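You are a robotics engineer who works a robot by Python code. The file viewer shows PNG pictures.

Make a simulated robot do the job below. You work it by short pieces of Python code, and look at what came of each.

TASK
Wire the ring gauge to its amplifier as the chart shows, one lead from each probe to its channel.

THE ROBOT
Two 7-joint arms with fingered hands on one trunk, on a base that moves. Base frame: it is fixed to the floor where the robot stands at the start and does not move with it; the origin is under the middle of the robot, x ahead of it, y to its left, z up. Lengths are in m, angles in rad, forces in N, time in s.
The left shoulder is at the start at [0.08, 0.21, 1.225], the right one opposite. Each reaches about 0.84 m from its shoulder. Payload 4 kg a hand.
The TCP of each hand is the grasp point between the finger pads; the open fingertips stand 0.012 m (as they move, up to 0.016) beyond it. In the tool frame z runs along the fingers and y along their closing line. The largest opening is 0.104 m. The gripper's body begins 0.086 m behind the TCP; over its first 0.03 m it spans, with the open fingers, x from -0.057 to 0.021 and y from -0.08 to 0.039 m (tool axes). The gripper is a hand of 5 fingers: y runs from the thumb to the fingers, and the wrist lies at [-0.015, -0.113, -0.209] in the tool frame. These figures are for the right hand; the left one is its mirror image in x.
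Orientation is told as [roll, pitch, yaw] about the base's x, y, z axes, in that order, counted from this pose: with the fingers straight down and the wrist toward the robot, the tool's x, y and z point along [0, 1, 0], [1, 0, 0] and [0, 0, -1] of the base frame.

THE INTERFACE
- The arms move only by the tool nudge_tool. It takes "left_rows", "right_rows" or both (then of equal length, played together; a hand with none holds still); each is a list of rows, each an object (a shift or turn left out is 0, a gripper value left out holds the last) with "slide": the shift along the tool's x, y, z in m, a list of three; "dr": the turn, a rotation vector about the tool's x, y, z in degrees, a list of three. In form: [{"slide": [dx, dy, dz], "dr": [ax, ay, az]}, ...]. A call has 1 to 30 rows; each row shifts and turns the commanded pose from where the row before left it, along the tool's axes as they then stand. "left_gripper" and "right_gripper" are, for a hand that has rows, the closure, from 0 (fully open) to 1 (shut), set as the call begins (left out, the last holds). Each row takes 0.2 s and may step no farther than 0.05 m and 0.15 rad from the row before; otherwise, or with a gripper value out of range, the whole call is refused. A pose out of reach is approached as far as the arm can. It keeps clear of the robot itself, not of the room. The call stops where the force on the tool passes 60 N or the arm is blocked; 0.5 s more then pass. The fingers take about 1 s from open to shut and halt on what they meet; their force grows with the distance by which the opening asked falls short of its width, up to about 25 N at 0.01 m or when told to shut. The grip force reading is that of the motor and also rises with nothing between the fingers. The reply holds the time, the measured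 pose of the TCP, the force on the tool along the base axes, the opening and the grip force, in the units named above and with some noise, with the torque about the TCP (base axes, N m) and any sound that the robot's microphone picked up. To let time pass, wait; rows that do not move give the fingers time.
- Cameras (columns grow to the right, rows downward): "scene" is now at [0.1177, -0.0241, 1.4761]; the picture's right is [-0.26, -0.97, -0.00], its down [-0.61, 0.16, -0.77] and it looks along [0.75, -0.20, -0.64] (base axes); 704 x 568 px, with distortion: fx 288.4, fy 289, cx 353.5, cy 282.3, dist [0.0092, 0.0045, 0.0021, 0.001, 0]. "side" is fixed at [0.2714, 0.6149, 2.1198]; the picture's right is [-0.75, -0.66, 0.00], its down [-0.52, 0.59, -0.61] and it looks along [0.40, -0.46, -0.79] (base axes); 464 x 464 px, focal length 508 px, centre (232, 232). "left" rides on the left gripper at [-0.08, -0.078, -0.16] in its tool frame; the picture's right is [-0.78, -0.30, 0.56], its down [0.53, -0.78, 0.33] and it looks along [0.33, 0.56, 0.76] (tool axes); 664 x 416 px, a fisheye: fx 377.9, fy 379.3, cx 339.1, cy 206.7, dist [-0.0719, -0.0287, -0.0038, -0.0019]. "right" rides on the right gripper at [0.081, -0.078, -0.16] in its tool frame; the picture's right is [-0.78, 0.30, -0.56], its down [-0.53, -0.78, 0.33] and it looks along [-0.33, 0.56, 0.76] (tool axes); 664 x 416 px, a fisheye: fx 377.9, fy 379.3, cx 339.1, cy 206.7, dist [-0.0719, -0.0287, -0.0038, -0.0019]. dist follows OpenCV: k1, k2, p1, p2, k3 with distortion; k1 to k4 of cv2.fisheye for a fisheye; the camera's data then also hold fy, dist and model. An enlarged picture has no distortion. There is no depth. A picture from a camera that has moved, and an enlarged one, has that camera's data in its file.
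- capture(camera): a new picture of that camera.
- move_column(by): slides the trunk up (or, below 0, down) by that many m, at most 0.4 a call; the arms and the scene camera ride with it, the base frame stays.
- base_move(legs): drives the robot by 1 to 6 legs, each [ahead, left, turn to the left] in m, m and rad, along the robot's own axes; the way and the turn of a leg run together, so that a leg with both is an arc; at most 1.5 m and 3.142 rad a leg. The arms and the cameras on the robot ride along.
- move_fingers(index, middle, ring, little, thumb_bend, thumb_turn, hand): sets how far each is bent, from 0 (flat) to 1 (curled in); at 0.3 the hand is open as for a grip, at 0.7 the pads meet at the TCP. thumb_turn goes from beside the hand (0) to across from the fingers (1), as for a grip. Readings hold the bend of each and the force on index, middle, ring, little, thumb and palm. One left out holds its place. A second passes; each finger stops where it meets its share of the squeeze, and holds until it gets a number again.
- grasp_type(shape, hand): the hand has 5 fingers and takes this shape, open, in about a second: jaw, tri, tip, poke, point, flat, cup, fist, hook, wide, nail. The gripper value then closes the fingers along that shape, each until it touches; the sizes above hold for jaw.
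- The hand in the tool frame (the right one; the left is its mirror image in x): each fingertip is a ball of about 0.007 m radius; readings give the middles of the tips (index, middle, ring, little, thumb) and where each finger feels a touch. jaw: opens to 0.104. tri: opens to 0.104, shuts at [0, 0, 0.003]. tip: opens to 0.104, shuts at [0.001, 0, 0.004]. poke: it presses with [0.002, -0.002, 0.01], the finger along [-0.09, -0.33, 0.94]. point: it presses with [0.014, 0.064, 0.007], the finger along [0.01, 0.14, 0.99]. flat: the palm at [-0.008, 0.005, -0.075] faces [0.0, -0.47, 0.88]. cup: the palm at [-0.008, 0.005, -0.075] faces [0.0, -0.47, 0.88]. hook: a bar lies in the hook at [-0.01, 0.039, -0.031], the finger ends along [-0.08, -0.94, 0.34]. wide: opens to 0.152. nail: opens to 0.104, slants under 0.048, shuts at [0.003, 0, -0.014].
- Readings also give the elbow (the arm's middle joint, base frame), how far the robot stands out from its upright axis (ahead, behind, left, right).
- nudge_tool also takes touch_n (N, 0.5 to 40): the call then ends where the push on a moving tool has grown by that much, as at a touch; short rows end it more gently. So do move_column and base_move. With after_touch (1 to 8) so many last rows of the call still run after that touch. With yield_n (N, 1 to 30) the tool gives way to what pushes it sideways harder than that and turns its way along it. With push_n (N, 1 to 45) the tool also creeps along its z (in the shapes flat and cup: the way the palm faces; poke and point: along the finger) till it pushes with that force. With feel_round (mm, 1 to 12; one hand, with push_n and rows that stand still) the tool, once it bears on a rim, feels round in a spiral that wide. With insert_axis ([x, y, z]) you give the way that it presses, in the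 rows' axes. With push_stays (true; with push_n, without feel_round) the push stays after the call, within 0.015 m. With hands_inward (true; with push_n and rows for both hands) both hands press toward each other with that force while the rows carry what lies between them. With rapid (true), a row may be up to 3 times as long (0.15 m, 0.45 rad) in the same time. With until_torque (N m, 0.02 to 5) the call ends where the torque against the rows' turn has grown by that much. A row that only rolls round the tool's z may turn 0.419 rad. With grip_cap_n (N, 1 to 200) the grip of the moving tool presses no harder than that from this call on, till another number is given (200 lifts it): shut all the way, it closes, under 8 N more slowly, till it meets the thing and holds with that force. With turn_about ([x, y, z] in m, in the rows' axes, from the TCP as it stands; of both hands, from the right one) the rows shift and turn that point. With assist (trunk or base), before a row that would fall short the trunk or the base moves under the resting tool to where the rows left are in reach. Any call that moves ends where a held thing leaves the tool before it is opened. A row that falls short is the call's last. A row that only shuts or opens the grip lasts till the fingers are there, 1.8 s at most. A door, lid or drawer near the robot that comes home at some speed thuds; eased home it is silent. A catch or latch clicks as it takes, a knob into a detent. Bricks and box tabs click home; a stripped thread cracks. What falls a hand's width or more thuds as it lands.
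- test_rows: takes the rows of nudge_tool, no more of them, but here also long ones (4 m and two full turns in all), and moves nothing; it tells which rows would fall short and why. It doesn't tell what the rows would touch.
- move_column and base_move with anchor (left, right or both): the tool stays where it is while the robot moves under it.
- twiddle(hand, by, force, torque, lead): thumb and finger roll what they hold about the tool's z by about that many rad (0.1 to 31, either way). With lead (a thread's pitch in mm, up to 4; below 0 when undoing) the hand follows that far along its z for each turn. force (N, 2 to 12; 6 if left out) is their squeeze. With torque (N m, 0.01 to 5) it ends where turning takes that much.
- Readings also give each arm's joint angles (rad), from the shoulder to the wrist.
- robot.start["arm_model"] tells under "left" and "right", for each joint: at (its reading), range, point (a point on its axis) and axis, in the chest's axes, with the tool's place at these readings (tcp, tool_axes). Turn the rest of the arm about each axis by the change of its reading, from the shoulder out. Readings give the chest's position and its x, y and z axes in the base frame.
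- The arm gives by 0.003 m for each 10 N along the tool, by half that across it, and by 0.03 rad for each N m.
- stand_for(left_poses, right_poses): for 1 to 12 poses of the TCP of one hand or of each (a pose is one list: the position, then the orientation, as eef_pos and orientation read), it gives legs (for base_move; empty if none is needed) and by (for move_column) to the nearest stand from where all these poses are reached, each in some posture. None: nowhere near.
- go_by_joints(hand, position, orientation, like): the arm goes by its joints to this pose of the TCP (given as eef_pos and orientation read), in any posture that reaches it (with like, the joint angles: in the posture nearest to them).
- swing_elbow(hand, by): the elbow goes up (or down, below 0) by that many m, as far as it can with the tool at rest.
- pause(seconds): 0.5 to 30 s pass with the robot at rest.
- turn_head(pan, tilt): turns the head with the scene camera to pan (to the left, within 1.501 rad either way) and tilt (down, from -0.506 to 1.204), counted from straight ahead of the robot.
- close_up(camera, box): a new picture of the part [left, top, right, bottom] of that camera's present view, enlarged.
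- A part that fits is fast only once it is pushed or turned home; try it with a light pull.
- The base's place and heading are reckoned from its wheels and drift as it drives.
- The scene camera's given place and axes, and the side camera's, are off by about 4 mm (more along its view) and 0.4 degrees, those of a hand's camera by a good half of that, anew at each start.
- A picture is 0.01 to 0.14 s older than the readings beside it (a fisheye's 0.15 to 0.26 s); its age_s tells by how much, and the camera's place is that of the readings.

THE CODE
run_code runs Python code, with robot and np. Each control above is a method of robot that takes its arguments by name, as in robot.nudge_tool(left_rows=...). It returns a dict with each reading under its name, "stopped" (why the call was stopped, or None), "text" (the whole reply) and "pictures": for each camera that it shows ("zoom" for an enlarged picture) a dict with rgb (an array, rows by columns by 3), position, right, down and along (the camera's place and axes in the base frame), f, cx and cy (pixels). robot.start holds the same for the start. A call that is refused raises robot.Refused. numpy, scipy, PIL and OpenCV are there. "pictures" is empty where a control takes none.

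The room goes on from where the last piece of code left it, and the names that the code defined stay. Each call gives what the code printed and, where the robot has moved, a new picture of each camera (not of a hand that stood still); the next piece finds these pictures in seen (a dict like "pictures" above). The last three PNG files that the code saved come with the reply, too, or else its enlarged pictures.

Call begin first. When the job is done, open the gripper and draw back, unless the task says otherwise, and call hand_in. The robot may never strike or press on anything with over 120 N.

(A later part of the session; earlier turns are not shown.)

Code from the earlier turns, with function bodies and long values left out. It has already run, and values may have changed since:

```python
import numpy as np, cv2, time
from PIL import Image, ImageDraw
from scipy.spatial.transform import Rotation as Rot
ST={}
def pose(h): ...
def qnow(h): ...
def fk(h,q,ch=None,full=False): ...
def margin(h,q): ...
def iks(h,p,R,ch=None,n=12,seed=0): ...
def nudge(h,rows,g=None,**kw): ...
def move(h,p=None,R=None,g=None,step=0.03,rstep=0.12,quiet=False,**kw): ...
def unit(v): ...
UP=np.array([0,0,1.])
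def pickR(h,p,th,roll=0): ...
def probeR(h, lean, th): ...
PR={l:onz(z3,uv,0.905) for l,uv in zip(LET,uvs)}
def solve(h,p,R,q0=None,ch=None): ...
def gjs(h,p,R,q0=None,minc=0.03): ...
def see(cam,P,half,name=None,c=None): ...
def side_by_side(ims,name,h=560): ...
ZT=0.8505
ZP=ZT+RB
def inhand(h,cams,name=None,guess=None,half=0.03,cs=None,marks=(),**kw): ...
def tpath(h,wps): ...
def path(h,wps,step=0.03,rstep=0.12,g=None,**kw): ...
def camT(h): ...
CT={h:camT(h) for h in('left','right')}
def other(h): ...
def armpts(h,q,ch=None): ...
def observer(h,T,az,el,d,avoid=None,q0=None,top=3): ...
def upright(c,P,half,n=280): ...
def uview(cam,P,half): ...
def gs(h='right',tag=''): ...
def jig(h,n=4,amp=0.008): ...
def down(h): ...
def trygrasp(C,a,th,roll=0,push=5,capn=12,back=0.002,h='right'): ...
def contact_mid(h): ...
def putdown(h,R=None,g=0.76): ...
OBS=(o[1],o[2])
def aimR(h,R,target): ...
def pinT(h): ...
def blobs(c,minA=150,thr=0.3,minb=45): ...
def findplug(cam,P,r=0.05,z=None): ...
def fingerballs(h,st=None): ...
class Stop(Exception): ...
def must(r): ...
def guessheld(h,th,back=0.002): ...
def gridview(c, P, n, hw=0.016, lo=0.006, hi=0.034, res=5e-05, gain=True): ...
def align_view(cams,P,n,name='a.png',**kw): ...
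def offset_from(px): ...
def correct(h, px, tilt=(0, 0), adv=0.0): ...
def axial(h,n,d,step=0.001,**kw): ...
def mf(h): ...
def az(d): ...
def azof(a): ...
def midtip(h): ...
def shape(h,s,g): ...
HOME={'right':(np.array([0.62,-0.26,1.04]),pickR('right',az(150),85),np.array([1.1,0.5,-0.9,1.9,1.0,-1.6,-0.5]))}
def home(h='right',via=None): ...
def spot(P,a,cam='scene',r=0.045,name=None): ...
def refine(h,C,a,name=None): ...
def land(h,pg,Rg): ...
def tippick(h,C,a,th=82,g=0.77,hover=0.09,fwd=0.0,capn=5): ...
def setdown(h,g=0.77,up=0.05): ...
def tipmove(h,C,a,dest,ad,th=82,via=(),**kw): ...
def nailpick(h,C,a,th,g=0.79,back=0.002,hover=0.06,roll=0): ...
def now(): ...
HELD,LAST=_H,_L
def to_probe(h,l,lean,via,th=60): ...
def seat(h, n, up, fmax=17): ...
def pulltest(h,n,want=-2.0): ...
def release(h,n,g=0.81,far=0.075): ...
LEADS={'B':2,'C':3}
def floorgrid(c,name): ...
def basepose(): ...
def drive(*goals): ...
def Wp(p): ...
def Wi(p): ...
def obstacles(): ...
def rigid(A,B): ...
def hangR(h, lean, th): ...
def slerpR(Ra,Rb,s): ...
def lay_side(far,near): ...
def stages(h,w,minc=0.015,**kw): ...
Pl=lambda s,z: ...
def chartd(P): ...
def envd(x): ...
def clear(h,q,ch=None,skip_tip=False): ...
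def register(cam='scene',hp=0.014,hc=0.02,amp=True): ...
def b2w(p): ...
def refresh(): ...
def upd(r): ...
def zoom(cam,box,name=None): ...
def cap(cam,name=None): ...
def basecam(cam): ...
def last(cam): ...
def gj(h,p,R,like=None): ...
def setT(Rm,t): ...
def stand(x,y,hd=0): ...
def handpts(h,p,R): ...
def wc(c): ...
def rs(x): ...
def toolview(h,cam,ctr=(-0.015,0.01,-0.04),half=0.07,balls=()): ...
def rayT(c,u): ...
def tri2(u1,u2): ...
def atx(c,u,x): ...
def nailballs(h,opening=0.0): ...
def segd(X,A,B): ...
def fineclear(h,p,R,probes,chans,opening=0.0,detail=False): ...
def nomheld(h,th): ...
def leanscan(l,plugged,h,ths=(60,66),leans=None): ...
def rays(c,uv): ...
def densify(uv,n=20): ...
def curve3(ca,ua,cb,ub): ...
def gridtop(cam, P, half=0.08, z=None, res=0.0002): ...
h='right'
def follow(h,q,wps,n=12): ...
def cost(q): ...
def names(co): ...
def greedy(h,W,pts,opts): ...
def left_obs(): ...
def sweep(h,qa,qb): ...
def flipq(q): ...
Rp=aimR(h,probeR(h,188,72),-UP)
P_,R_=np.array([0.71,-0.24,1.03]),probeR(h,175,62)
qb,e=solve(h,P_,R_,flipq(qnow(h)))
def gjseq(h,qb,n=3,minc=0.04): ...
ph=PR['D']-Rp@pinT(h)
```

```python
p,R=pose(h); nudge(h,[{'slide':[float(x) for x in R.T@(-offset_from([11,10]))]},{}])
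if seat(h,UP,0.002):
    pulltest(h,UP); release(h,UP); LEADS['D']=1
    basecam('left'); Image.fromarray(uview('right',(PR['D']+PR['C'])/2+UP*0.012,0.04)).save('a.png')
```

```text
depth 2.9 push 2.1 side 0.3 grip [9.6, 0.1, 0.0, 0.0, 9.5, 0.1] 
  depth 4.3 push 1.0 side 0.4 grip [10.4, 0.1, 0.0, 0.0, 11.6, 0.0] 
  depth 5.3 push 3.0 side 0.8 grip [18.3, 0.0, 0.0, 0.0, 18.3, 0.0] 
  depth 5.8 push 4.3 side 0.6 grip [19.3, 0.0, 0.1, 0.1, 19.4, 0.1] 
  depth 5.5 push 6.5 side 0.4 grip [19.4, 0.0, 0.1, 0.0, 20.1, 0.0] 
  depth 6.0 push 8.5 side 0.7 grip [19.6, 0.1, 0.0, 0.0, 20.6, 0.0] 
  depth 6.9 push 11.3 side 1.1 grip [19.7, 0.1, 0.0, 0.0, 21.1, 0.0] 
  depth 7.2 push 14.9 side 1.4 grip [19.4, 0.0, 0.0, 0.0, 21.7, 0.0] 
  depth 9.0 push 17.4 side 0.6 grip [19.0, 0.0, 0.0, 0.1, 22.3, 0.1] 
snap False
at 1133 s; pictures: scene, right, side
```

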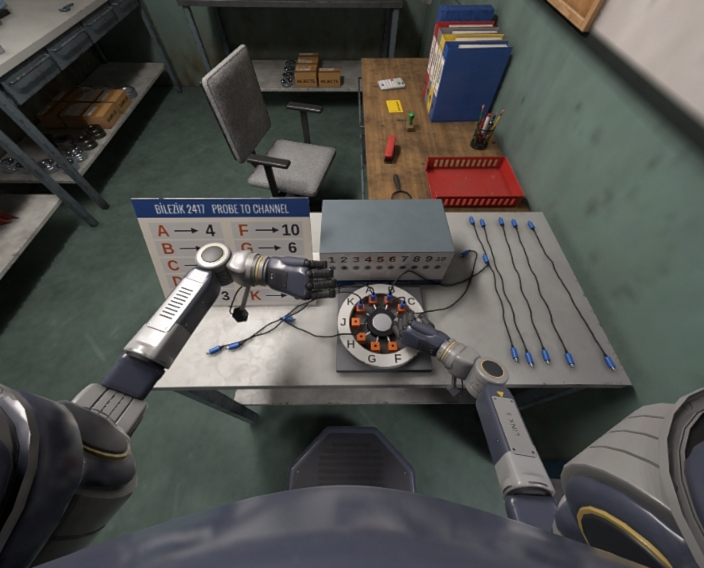

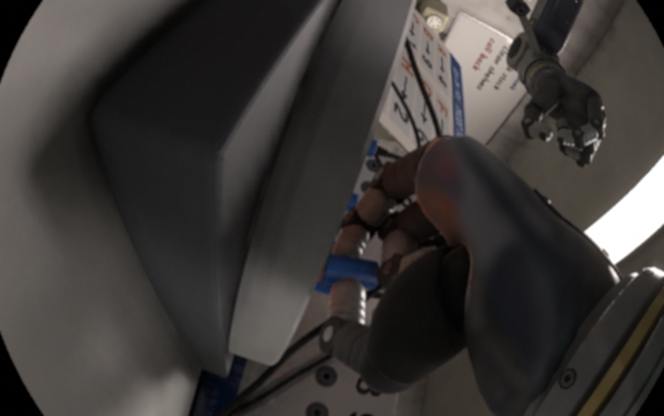

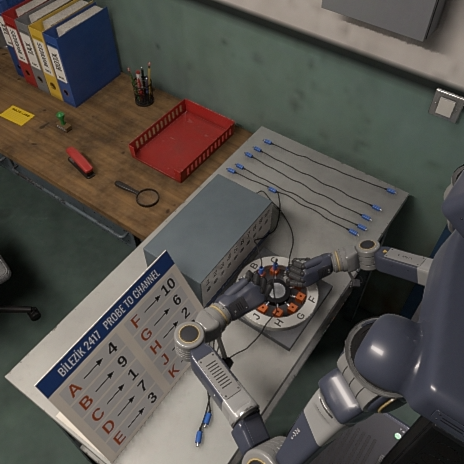

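```python
print(ST['right_moment'],mf(h),ST['right_fingertips'],ST.get('right_touch'))
p,R=pose(h); print('cam',p+R@CT[h]['position'],fineclear(h,p,R,list('ABCK'),[],0.0,detail=True))
im1=uview('left',PR['D']+UP*0.01,0.03); im2=uview('side',PR['D']+UP*0.01,0.04)
camp=p+R@CT[h]['position']; im3=uview('left',camp,0.06); im4=uview('scene',camp,0.06)
axial(h,UP,-0.008); print(mf(h))
side_by_side([im1,im2],'a.png'); side_by_side([im3,im4],'b.png')
```

```text
[-0.01, 0.27, 0.01] [-0.57  0.11 17.38] [[0.0039, 0.0088, -0.0133], [-0.0081, -0.0032, -0.0591], [-0.0243, -0.0038, -0.0675], [-0.0372, -0.0064, -0.0713], [-0.002, -0.0105, -0.0172]] [[0.0039, 0.0056, -0.0138], None, None, None, [-0.0011, -0.0063, -0.0166]]
cam [ 0.5288 -0.2007  0.8796] [(0.0059, 'table', 5), (0.008, 'ring', 4), (0.0253, 'C', 0), (0.0538, 'B', 0)]
[-1.    1.4   5.21]
at 1135 s; pictures: scene, side, a.png, b.png
```

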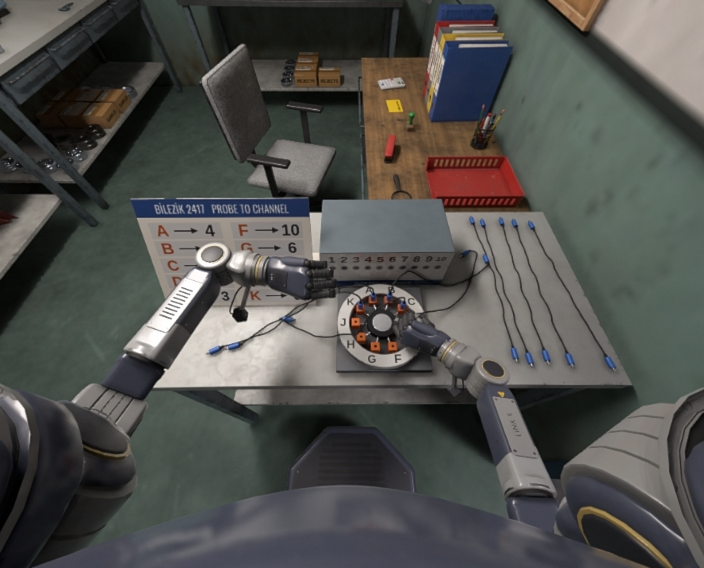

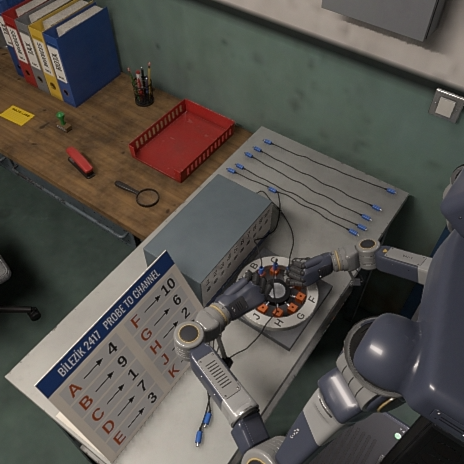

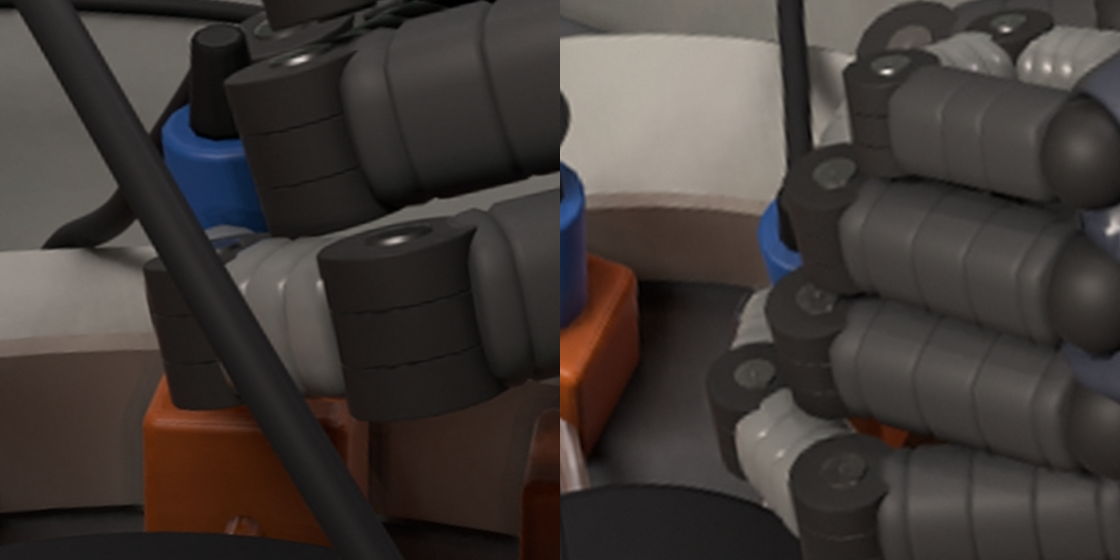

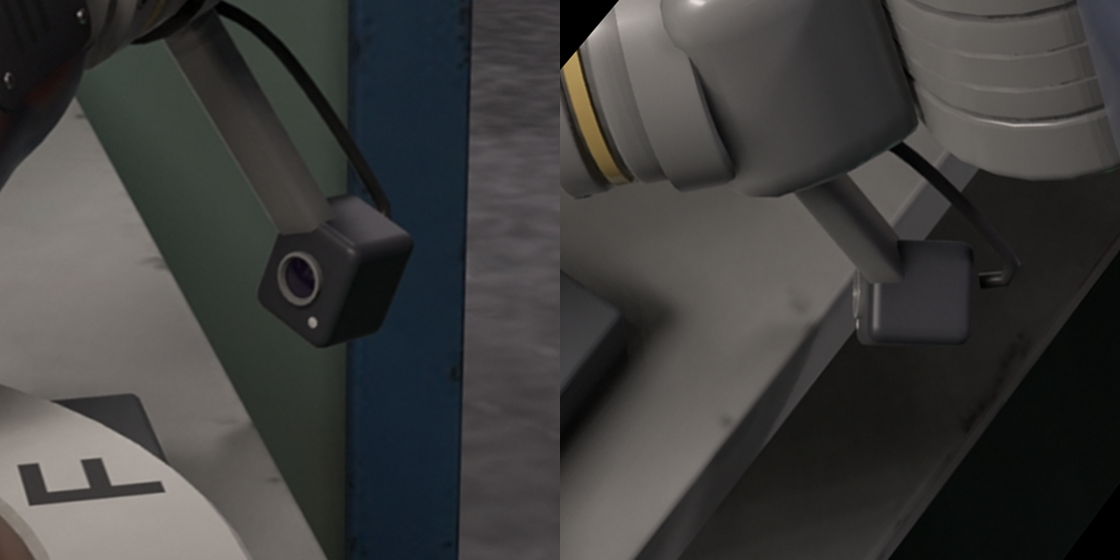

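```python
for i in range(5):
    r=axial(h,UP,-0.003); print(mf(h),ST['right_finger forces'],pose(h)[0])
align_view(['right','left'],PR['D'],UP)
```

```text
[-0.53  1.02  2.73] [19.7, 0.0, 0.1, 0.1, 19.3, 0.0] [ 0.6926 -0.1005  0.9113]
[-0.72 -0.49 -1.65] [12.9, 0.0, 0.1, 0.0, 13.3, 0.0] [ 0.6934 -0.0993  0.9139]
[ 0.18 -0.4   0.2 ] [10.3, 0.0, 0.1, 0.0, 10.6, 0.0] [ 0.6933 -0.0995  0.9177]
[ 0.1 -0.2 -0.1] [10.2, 0.1, 0.0, 0.0, 10.2, 0.1] [ 0.6922 -0.1009  0.9192]
[-0.07  0.26 -0.19] [10.1, 0.0, 0.2, 0.0, 10.1, 0.0] [ 0.6926 -0.1017  0.9226]
panel width 641 20 px/mm; e [array([ 0.533 , -0.8461,  0.    ]), array([-0.9741, -0.226 ,  0.    ])]
at 1142 s; pictures: scene, right, side, a.png
```

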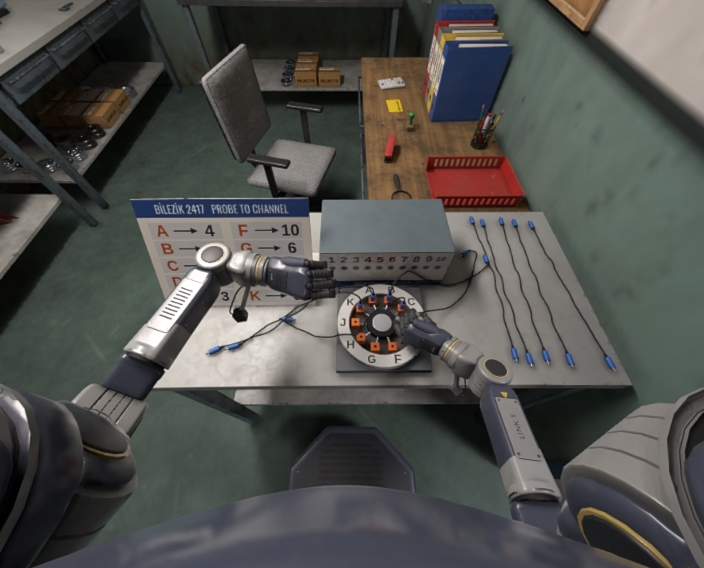

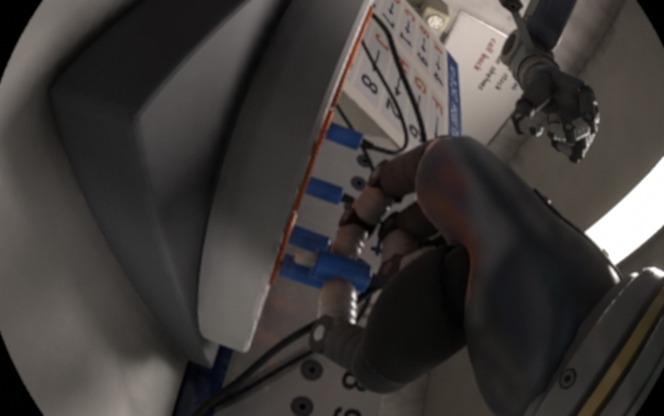

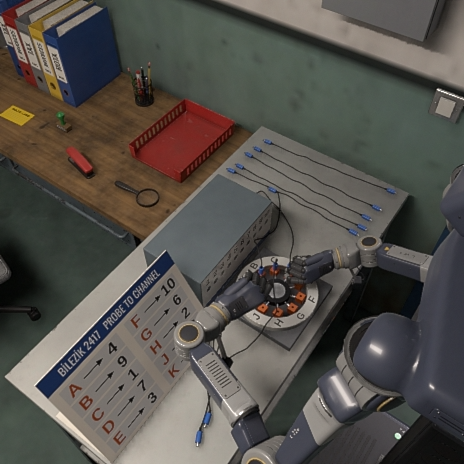

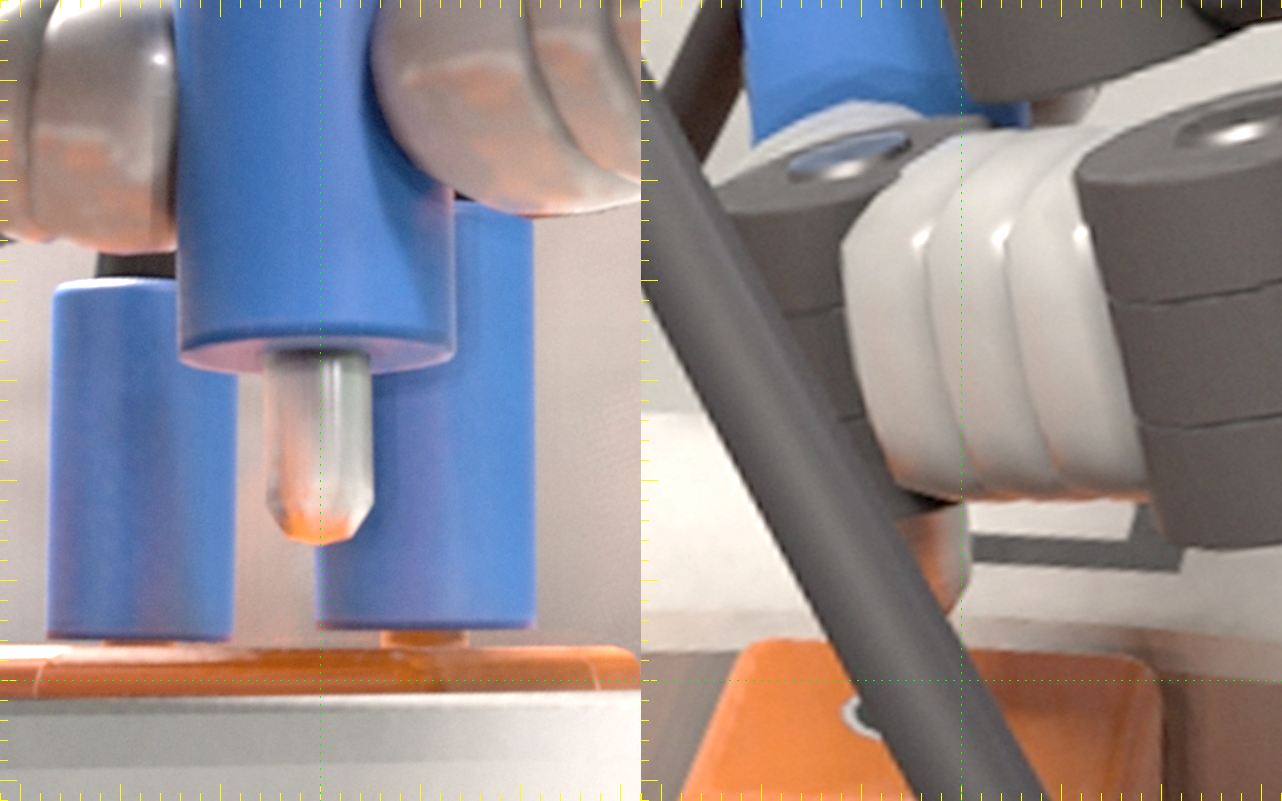

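```python
Ct,at=HELD[h]; HELD[h]=(Ct-at*0.0025,at)
correct(h,[0,0],(0.7,3.5),0.0)
p,R=pose(h); pt=pinT(h); Rn=Rot.from_rotvec(UP*np.radians(-9)).as_matrix()@R; move(h,p+R@pt-Rn@pt,Rn,rstep=0.05)
p,R=pose(h); print('cam at end',p+R@CT[h]['position']-UP*0.015)
pl_,Rl=pose('left'); move('left',pl_+np.array([0.012,0.003,0]),Rl)
align_view(['right','left'],PR['D'],UP)
```

```text
offset mm [0. 0. 0.] tilt [-3.  -2.7  0. ]
right at [ 0.6909 -0.1022  0.9231] err mm 0.8 deg 0.3 F [ 0.19  0.12 -0.7 ] stop: None
right at [ 0.6912 -0.1029  0.9231] err mm 1.1 deg 0.3 F [-0.14 -0.71 -0.8 ] stop: None
cam at end [ 0.5148 -0.176   0.8673]
left at [0.675  0.0784 1.0753] err mm 1.8 deg 0.0 F [-0.51 -1.05 -0.5 ] stop: None
panel width 641 20 px/mm; e [array([ 0.3878, -0.9218,  0.    ]), array([-0.9812, -0.1931,  0.    ])]
at 1145 s; pictures: scene, right, left, side, a.png
```

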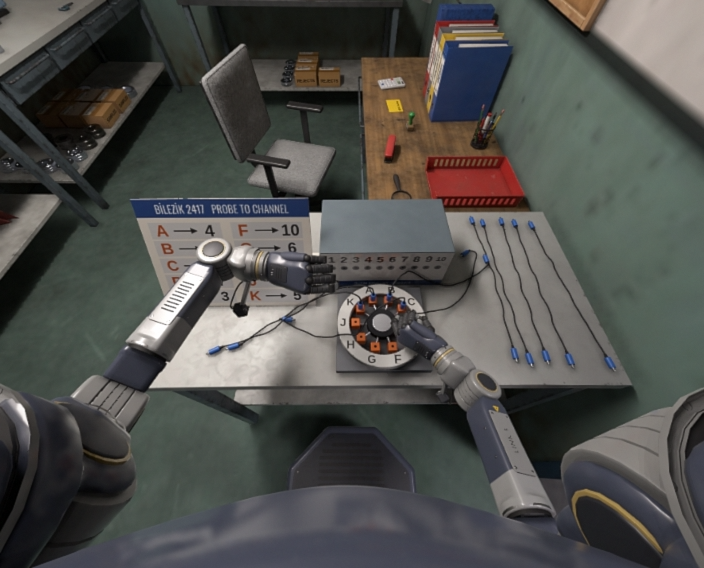

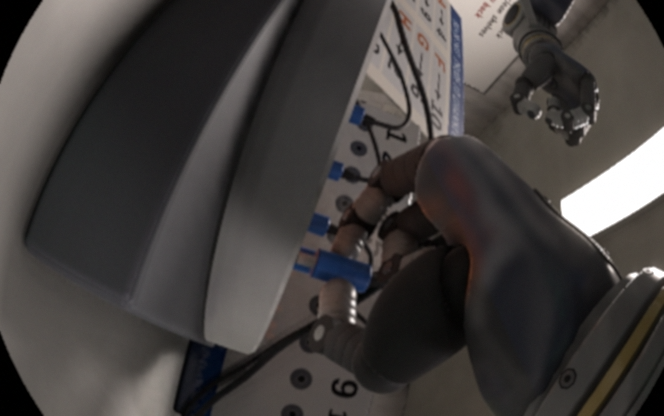

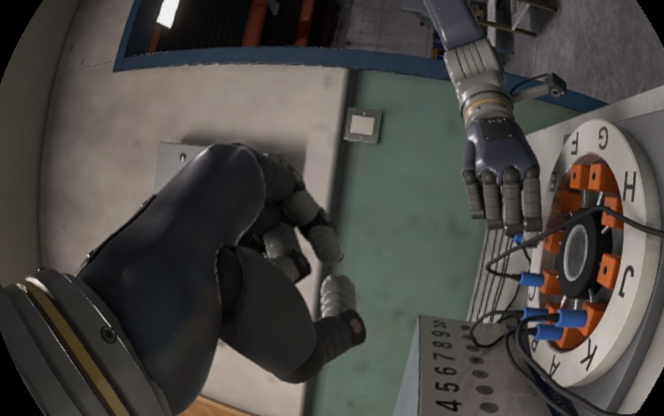

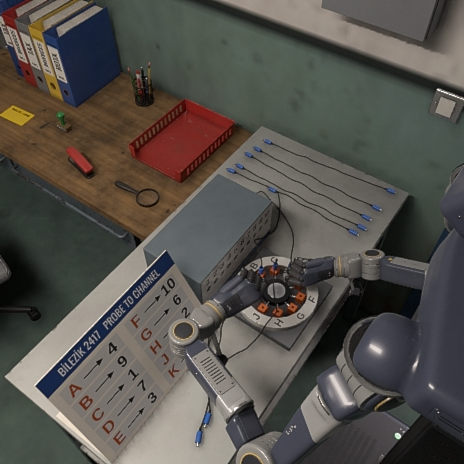

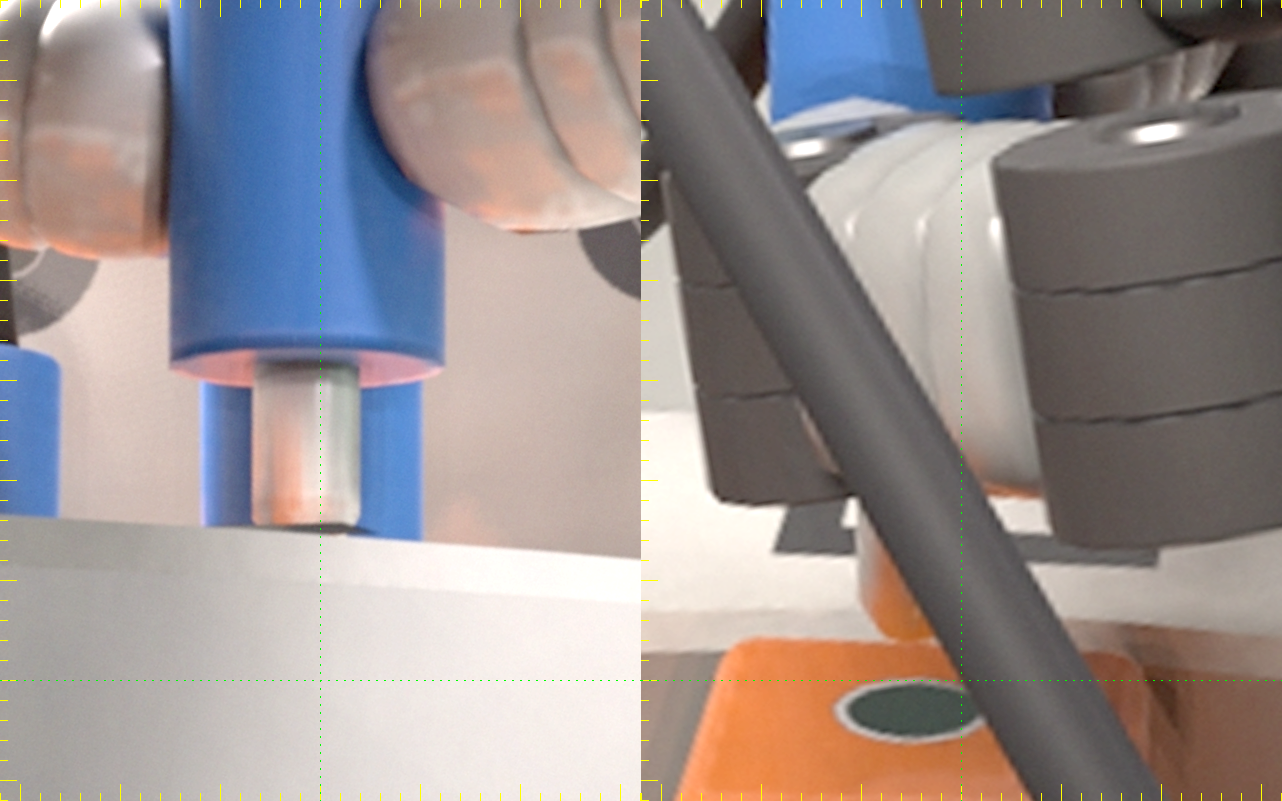

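```python
def panelx(i,X):
    c=LAST['acs'][i]; P=LAST['P']; e=LAST['es'][i]; n=LAST['n']; nn=np.cross(e,n); o=c['position']; d=np.array(X)-o
    Y=o+d*((P-o)@nn)/(d@nn); return 320+641*i+(Y-P)@e/0.00005, 680-(Y-P)@n/0.00005
for l in 'CB': print(l,panelx(0,PR[l]+UP*0.015),panelx(0,PR[l]+UP*0.015+LAST['es'][0]*0.00685))
```

```text
C (np.float64(309.0267480634895), np.float64(479.3920019567415)) (np.float64(418.02642114132897), np.float64(479.3920019567415))
B (np.float64(-47.987358049272984), np.float64(533.6983472472484)) (np.float64(45.6098471138917), np.float64(533.6983472472484))
at 1145 s; pictures: none, as the robot has not moved
```

```python
code='''
def seat(h,n,up,fmax=19,bias=0.0003):
    p0,R=pose(h); dep=lambda: ((p0-pose(h)[0])@n-up)*1e3; snap=False
    th=-R[:,1]; th=unit(th-n*(th@n))
    def rep(r):
        f=mf(h); print('  depth %.1f push %.1f side %.1f (thumb %.1f) grip %s %s'%(dep(),f@n,np.linalg.norm(f-n*(f@n)),-f@th,ST[h+'_finger forces'][:5:4],r['stopped'] or '')); return f@n
    r=axial(h,n,up+0.003,touch_n=5); f=rep(r); snap|=bool(r.get('heard'))
    if r['stopped'] and dep()<1.2: raise Stop('on the rim')
    nudge(h,[{}]*2,g=1.0,grip_cap_n=20); nb=0
    for i in range(11):
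        d=-n*0.001
        if f>3 and nb<4 and not snap: d=d+th*bias/2; nb+=1
        r=nudge(h,[{'slide':[float(x) for x in pose(h)[1].T@d]}]*2+[{}]*2); f=rep(r); snap|=bool(r.get('heard'))
        if r['stopped']: raise Stop(r['stopped'])
        if dep()<2.2 and f>7: raise Stop('does not enter')
        if (snap and f>10) or f>fmax: break
    if nb: nudge(h,[{'slide':[float(x) for x in pose(h)[1].T@(-th*bias*nb)]},{},{}])
    print('snap',snap); return snap
'''
open('lib22.py','w').write(code); exec(code)
p,R=pose(h); nudge(h,[{'slide':[float(x) for x in R.T@(-offset_from([-9,0]))]},{}])
ok=seat(h,UP,0.0037)
if ok:
    pulltest(h,UP); release(h,UP); LEADS['D']=1
    Image.fromarray(uview('right',(PR['D']+PR['C'])/2+UP*0.012,0.04)).save('a.png')
else:
    print(ST['right_moment'],ST['right_fingertips']); Image.fromarray(uview('left',PR['D']+UP*0.01,0.03)).save('a.png'); axial(h,UP,-0.008); print(mf(h))
```

```text
depth 2.6 push 1.2 side 0.5 (thumb -0.5) grip [9.8, 10.3] 
  depth 4.5 push 1.9 side 0.3 (thumb -0.3) grip [10.3, 10.9] 
  depth 5.9 push 3.1 side 0.6 (thumb 0.6) grip [20.1, 20.8] 
  depth 6.4 push 4.2 side 0.1 (thumb 0.1) grip [19.8, 20.3] 
  depth 7.5 push 6.5 side 0.8 (thumb 0.3) grip [19.9, 20.0] 
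  depth 7.7 push 9.0 side 0.8 (thumb 0.6) grip [19.9, 19.9] 
  depth 9.5 push 10.8 side 0.9 (thumb 0.3) grip [19.8, 20.2] 
   HEARD snap
  depth 13.2 push 8.7 side 1.2 (thumb -0.3) grip [20.3, 20.9] 
  depth 13.5 push 12.3 side 1.9 (thumb -1.3) grip [19.7, 21.6] 
snap True
pull -4.3 N after 4.1 mm
right at [ 0.621  -0.1045  0.991 ] err mm 1.3 F [-0.03  0.3   0.  ] gap 0.0204 q [-0.32 -0.72  0.24  1.88 -1.04  0.55 -0.24] stop: None
at 1168 s; pictures: scene, right, side, a.png
```

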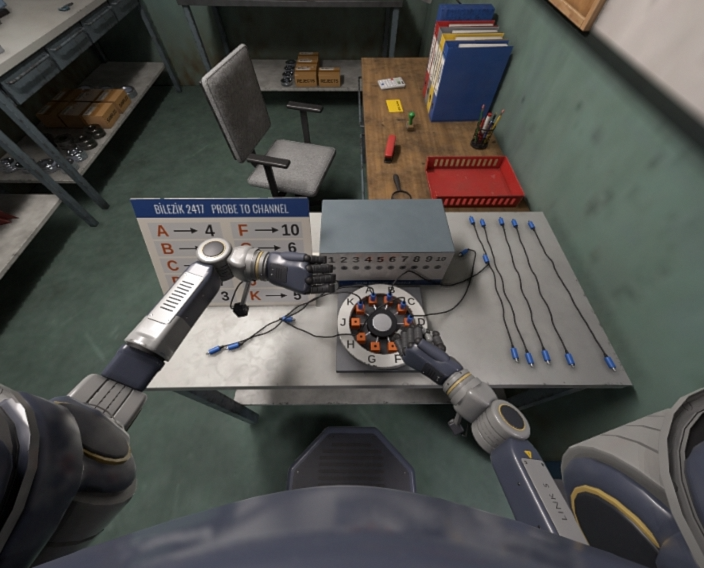

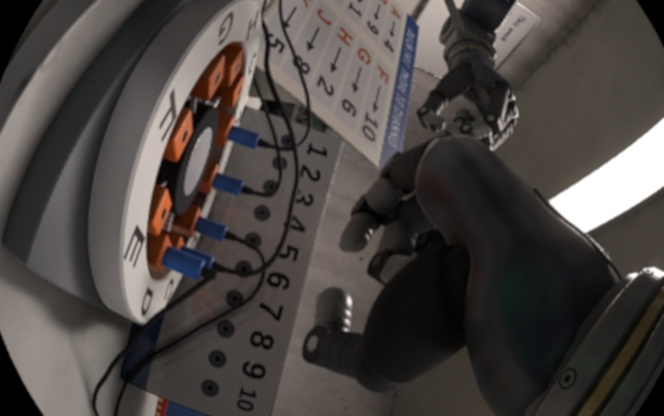

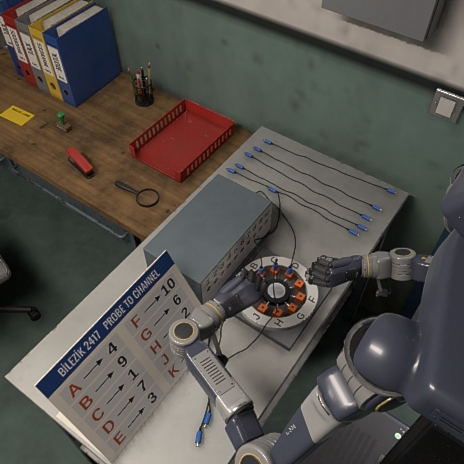

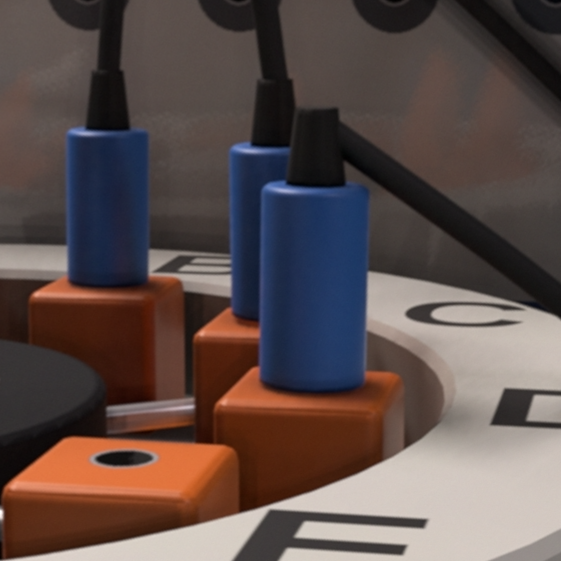

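```python
p,R=pose(h); must(path(h,[(np.array([0.62,-0.2,1.06]),R)],step=0.04))
def gohome(h='right'):
    p,R,q=HOME[h]; qb,e=solve(h,p,R,q)
    try: return must(gjs(h,p,R,q,minc=0.04))
    except robot.Refused: gjseq(h,qb)
gohome()
basecam('side'); basecam('scene'); Image.fromarray(gridtop('side',(0.84,-0.38),0.28,res=0.0006)).save('a.png'); c=see('scene',np.array([0.95,-0.33,ZT]),0.13,'b.png')
```

```text
right at [ 0.6193 -0.2025  1.0622] err mm 3.4 F [ 0.13  0.81 -0.3 ] gap 0.0204 q [-0.46 -0.87  0.68  2.02 -1.    0.74  0.06] stop: None
plan [ 1.69  0.78 -1.42  1.83  1.39 -1.54 -0.9 ] e 0.0000 clear (0.099, 'amp', 0)
right gj [ 0.6205 -0.2601  1.0398] q [ 1.69  0.74 -1.38  1.84  1.37 -1.59 -0.9 ] elbow [ 0.309 -0.397  1.137] stop None
at 1173 s; pictures: scene, right, side, a.png, b.png
```

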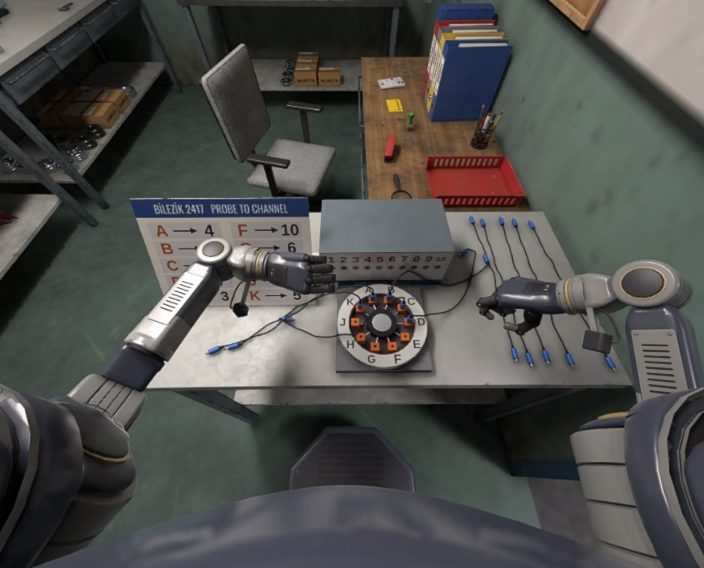

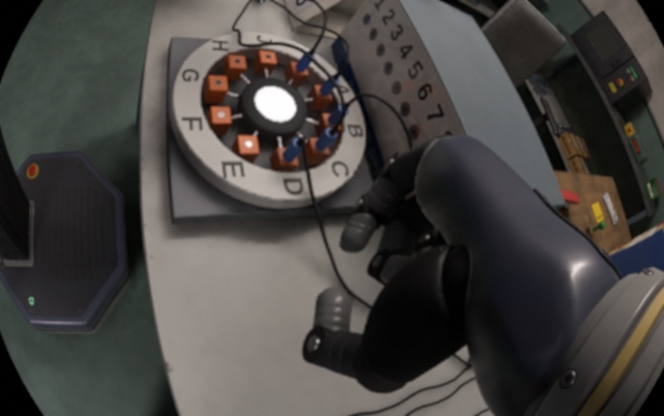

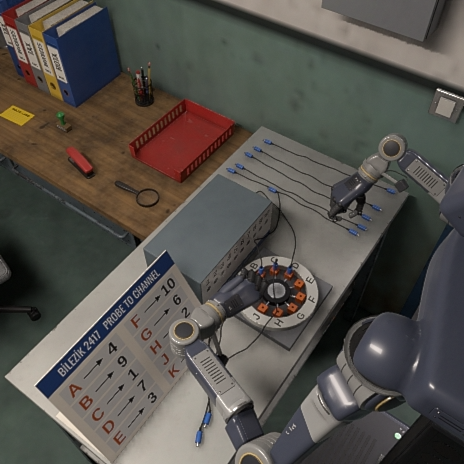

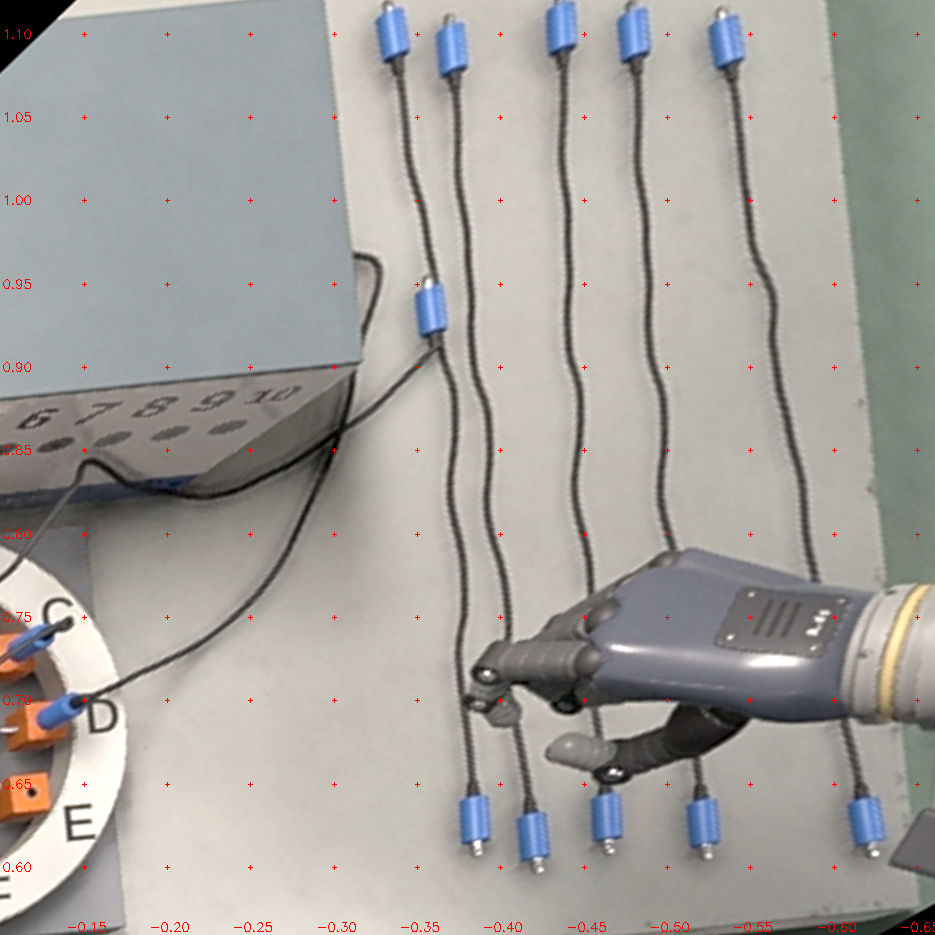

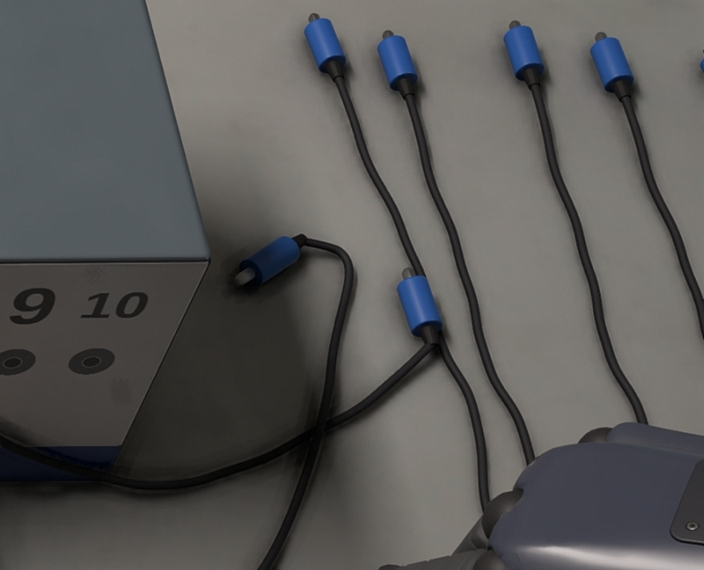

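```python
for l,leans in [('J',(170,185,200)),('H',(180,200,220)),('E',(180,200)),('G',(170,190,220)),('F',(170,203))]:
    for lean in leans:
        Rp=probeR(h,lean,63); Ct,at=nomheld(h,63); ph=PR[l]-Rp@(Ct+at*0.013)
        qs=iks(h,ph,Rp,n=14); neg=[q for q in qs if q[5]<0 and q[6]<0]; pos=[q for q in qs if q[5]>0]
        print(l,lean,'neg',(np.round(neg[0],2),round(margin(h,neg[0]),2)) if neg else None,'pos',(np.round(pos[0],2),round(margin(h,pos[0]),2)) if pos else None)
```

```text
J 170 neg (array([-0.68, -0.24, -0.04,  1.55, -1.15, -0.28, -0.05]), 0.91) pos (array([ 0.68, -0.51, -0.8 ,  1.55, -2.02,  0.24,  0.27]), 0.64)
J 185 neg (array([-1.24, -0.33,  0.51,  1.56,  0.19, -0.08, -1.29]), 0.62) pos (array([ 0.42, -0.35, -0.57,  1.56, -1.99,  0.5 ,  0.35]), 0.8)
J 200 neg (array([-0.05, -0.2 , -0.14,  1.52,  1.27, -0.75, -2.82]), 0.18) pos (array([-0.76, -0.23,  0.4 ,  1.52, -1.76,  0.6 ,  0.38]), 0.93)
H 180 neg (array([-0.63, -0.41,  0.01,  1.65, -0.1 , -0.04, -1.17]), 0.74) pos (array([-0.14, -0.43, -0.26,  1.65, -1.88,  0.2 ,  0.42]), 0.72)
H 200 neg (array([-0.25, -0.34,  0.03,  1.61,  1.36, -0.71, -2.88]), 0.12) pos (array([-0.69, -0.37,  0.29,  1.61, -1.67,  0.56,  0.3 ]), 0.78)
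H 220 neg (array([-0.44, -0.17,  0.36,  1.49,  1.33, -1.19, -2.97]), 0.03) pos (array([-1.09, -0.27,  0.81,  1.49, -1.65,  1.02,  0.2 ]), 0.78)
E 180 neg (array([-0.11, -0.5 ,  0.14,  1.69,  1.52, -0.62, -2.97]), 0.03) pos (array([ 0.47, -0.5 , -0.12,  1.69, -1.82,  0.88,  0.11]), 0.66)
E 200 neg None pos (array([-0.29, -0.35,  0.46,  1.58, -1.68,  1.09,  0.14]), 0.8)
G 170 neg None pos (array([-0.23, -0.55, -0.23,  1.7 ,  0.68,  0.05, -2.07]), 0.6)
G 190 neg (array([-0.32, -0.51,  0.05,  1.7 ,  1.53, -0.49, -2.97]), 0.03) pos (array([ 0.31, -0.54, -0.22,  1.7 , -1.83,  0.8 ,  0.1 ]), 0.61)
G 220 neg None pos (array([-1.09, -0.43,  0.78,  1.54, -1.5 ,  1.  ,  0.14]), 0.73)
F 170 neg None pos (array([-0.43, -0.6 , -0.01,  1.73, -0.15,  0.07, -1.13]), 0.56)
F 203 neg None pos (array([ 0.27, -0.38,  0.03,  1.63, -1.85,  1.24,  0.08]), 0.77)
at 1173 s; pictures: none, as the robot has not moved
```

```python
C,a=spot(np.array([0.628,-0.384,ZP]),az(183),cam='side',r=0.02)
P=tipmove(h,C,a,(0.605,-0.30),az(160))
C,a=spot(P,az(160),cam='right',r=0.04)
nailpick(h,C,a,58)
inhand(h,[h],'a.png',th0=61)
```

```text
spot [ 0.6275 -0.3841  0.8575] az 183 [(171, 0.85)] others [array([ 0.618, -0.419,  0.858]), array([ 0.628, -0.458,  0.858])]
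right at [ 0.6273 -0.385   0.8738] err mm 2.2 F [0.09 0.11 1.1 ] gap 0.0216 q [ 1.3   0.88 -1.39  0.84  1.47 -1.63 -1.99] stop: None
refine [ 0.6312 -0.3851  0.8575] az 184 [(169, 0.44)] shift mm 3.8
landed tips z 0.8585 0.8593 [0.3, 0.0, 0.0, 0.1, 0.1, 0.0] touch
shut gap 0.0051 f [6.9, 0.0, 0.0, 0.0, 5.4, 0.0] tips [0.0016 0.0102 0.0054] [ 0.     -0.0144  0.003 ] touch [[0.001, 0.0058, 0.0055], None, None, None, [-0.0007, -0.008, 0.0043]] 
right at [ 0.6058 -0.299   0.8748] err mm 1.4 F [-1.26  0.7  -0.1 ] gap 0.0051 q [ 1.69  0.61 -1.51  1.32  1.28 -1.47 -1.5 ] stop: None
moved gap 0.0051 f [5.2, 0.0, 0.0, 0.0, 4.9, 0.0] tips [0.0016 0.0102 0.0054] [ 0.     -0.0144  0.003 ] touch [[0.0007, 0.0048, 0.0051], None, None, None, [0.0004, -0.009, 0.0048]] 
spot [ 0.6043 -0.3016  0.8575] az 161 [(178, 0.57)] others []
right at [ 0.6037 -0.2986  0.86  ] err mm 2.7 F [-0.63  0.35  0.4 ] gap 0.0219 q [ 1.22  0.75 -1.34  0.79  1.5  -1.64 -1.44] stop: None
refine [ 0.605  -0.3028  0.8575] az 161 [(167, 0.75)] shift mm 1.4
landed tips z 0.8574 0.8579 [0.0, 0.4, 0.1, 0.0, 0.2, 0.1] touch
shut gap 0.008 f [8.1, 0.0, 0.0, 0.1, 6.4, 0.1] tips [ 0.0046  0.0099 -0.013 ] [ 0.0025 -0.014  -0.0154] touch [[0.0018, 0.0074, -0.0124], None, None, None, [0.0033, -0.0092, -0.014]] 
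lift gap 0.008 f [5.2, 0.1, 0.1, 0.0, 5.2, 0.0] tips [ 0.003   0.0098 -0.0131] [ 0.0025 -0.014  -0.0154] touch [[0.0034, 0.0058, -0.0126], None, None, None, [0.0034, -0.0081, -0.0131]] 
in hand [ 0.0045 -0.002  -0.012 ] [ 0.8737 -0.0642  0.4823] theta 61.1 [(95, 0.99)] offs mm [array([0., 0., 0.])]
at 1201 s; pictures: scene, right, side, a.png
```

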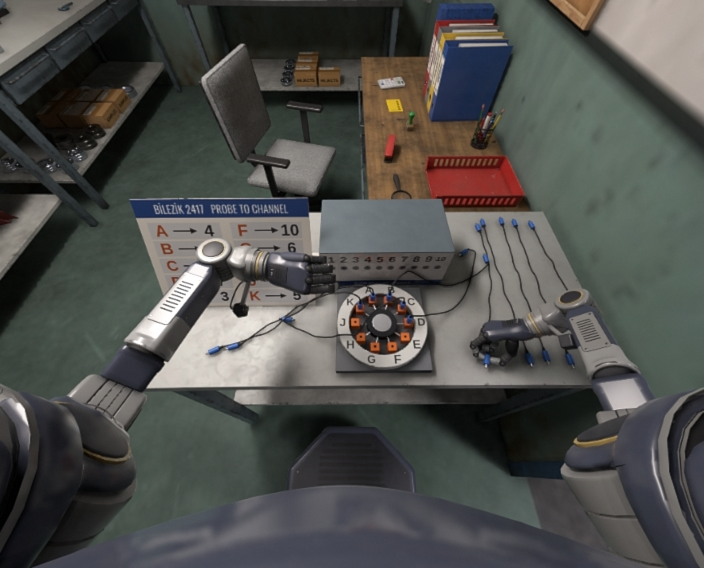

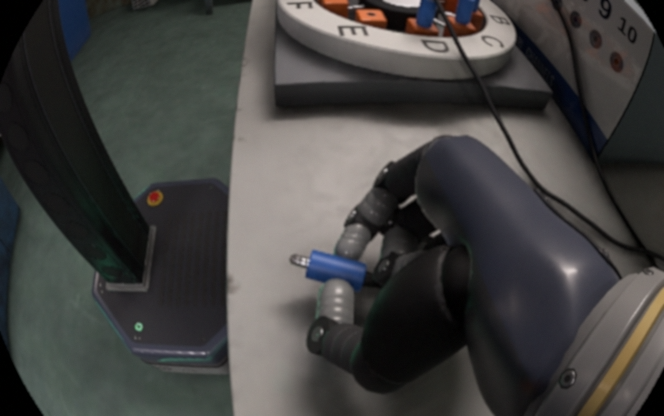

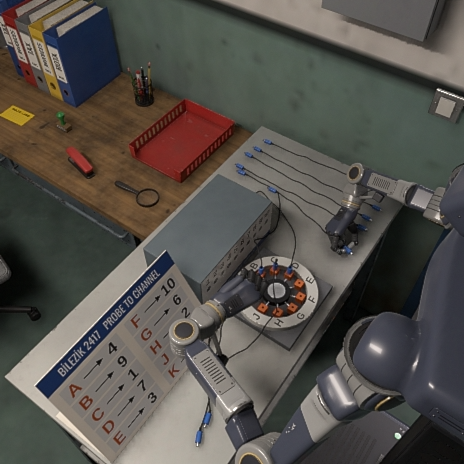

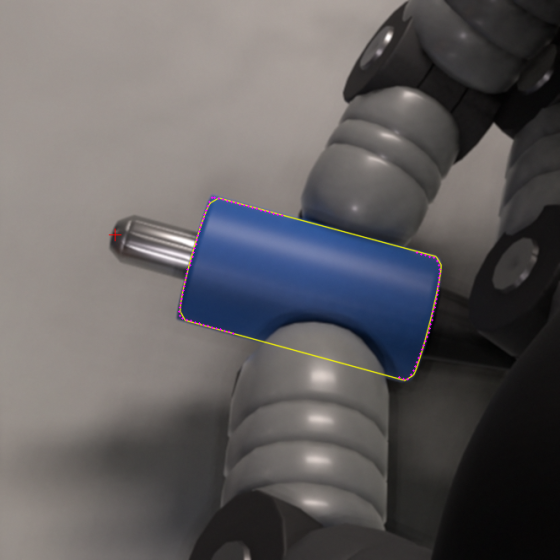

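```python
def obs_for(l,extra=(0,0,0)): return OBS[0]+(PR[l]-PR['D'])+np.array(extra)
stages('left',[(obs_for('J',(-0.03,0.08,0.02)),OBS[1])],step=0.04)
nudge(h,[{}]*3,g=1.0,grip_cap_n=16); gs(h)
p,R=pose(h)
Wy=[(p+UP*0.03,R),(np.array([0.66,-0.33,1.0]),pickR(h,az(145),35)),(np.array([0.76,-0.36,1.17]),pickR(h,az(105),15)),(np.array([0.90,-0.37,1.28]),pickR(h,az(70),5)),(np.array([1.03,-0.365,1.37]),pickR(h,az(50),0))]
print(tpath(h,Wy)); print([[ (round(envd(x)[0]-r,2),envd(x)[1]) for x,r in handpts(h,*w)[5:]] for w in Wy])
stages(h,Wy,step=0.02,rstep=0.1); gs(h)
```

```text
left at [0.6218 0.2959 1.0973] err mm 1.9 F [-0.47  0.76  0.1 ] gap 0.008 q [ 1.32  0.86 -1.31  1.14  2.3  -1.92 -2.52] stop: None
   clear (0.139, 'chart', 8)
 gap 0.0075 f [6.2, 0.0, 0.0, 0.0, 6.1, 0.1] tips [ 0.003   0.0098 -0.0131] [ 0.0025 -0.014  -0.0154] touch [[0.0027, 0.0061, -0.0134], None, None, None, [0.003, -0.0085, -0.0134]] 
right hand would fall short: row 5 (row 5: joint 4 at its end (1 is at the shoulder); short by 0.101 m and 1.99 rad; no clear posture reaches the last pose from here; it does with the base 0.212 m ahead and -0.212 to the left; with assist the robot looks for a place from which the rows are in reach)
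[[(0.19, 'table'), (0.16, 'table')], [(0.21, 'wall'), (0.1, 'wall')], [(0.08, 'cab'), (0.04, 'wall')], [(0.04, 'cab'), (0.05, 'cab')], [(0.06, 'cab'), (-0.06, 'cab')]]
Traceback (most recent call last):
  File "code189", line 7, in <module>
    stages(h,Wy,step=0.02,rstep=0.1); gs(h)
    ~~~~~~^^^^^^^^^^^^^^^^^^^^^^^^^^
  File "code70", line 9, in stages
    if 'short' in t: raise Stop(t)
                     ^^^^^^^^^^^^^
Stop: right hand would fall short: row 5 (row 5: joint 4 at its end (1 is at the shoulder); short by 0.101 m and 1.99 rad; no clear posture reaches the last pose from here; it does with the base 0.212 m ahead and -0.212 to the left; with assist the robot looks for a place from which the rows are in reach)
at 1204 s; pictures: scene, left, side
```

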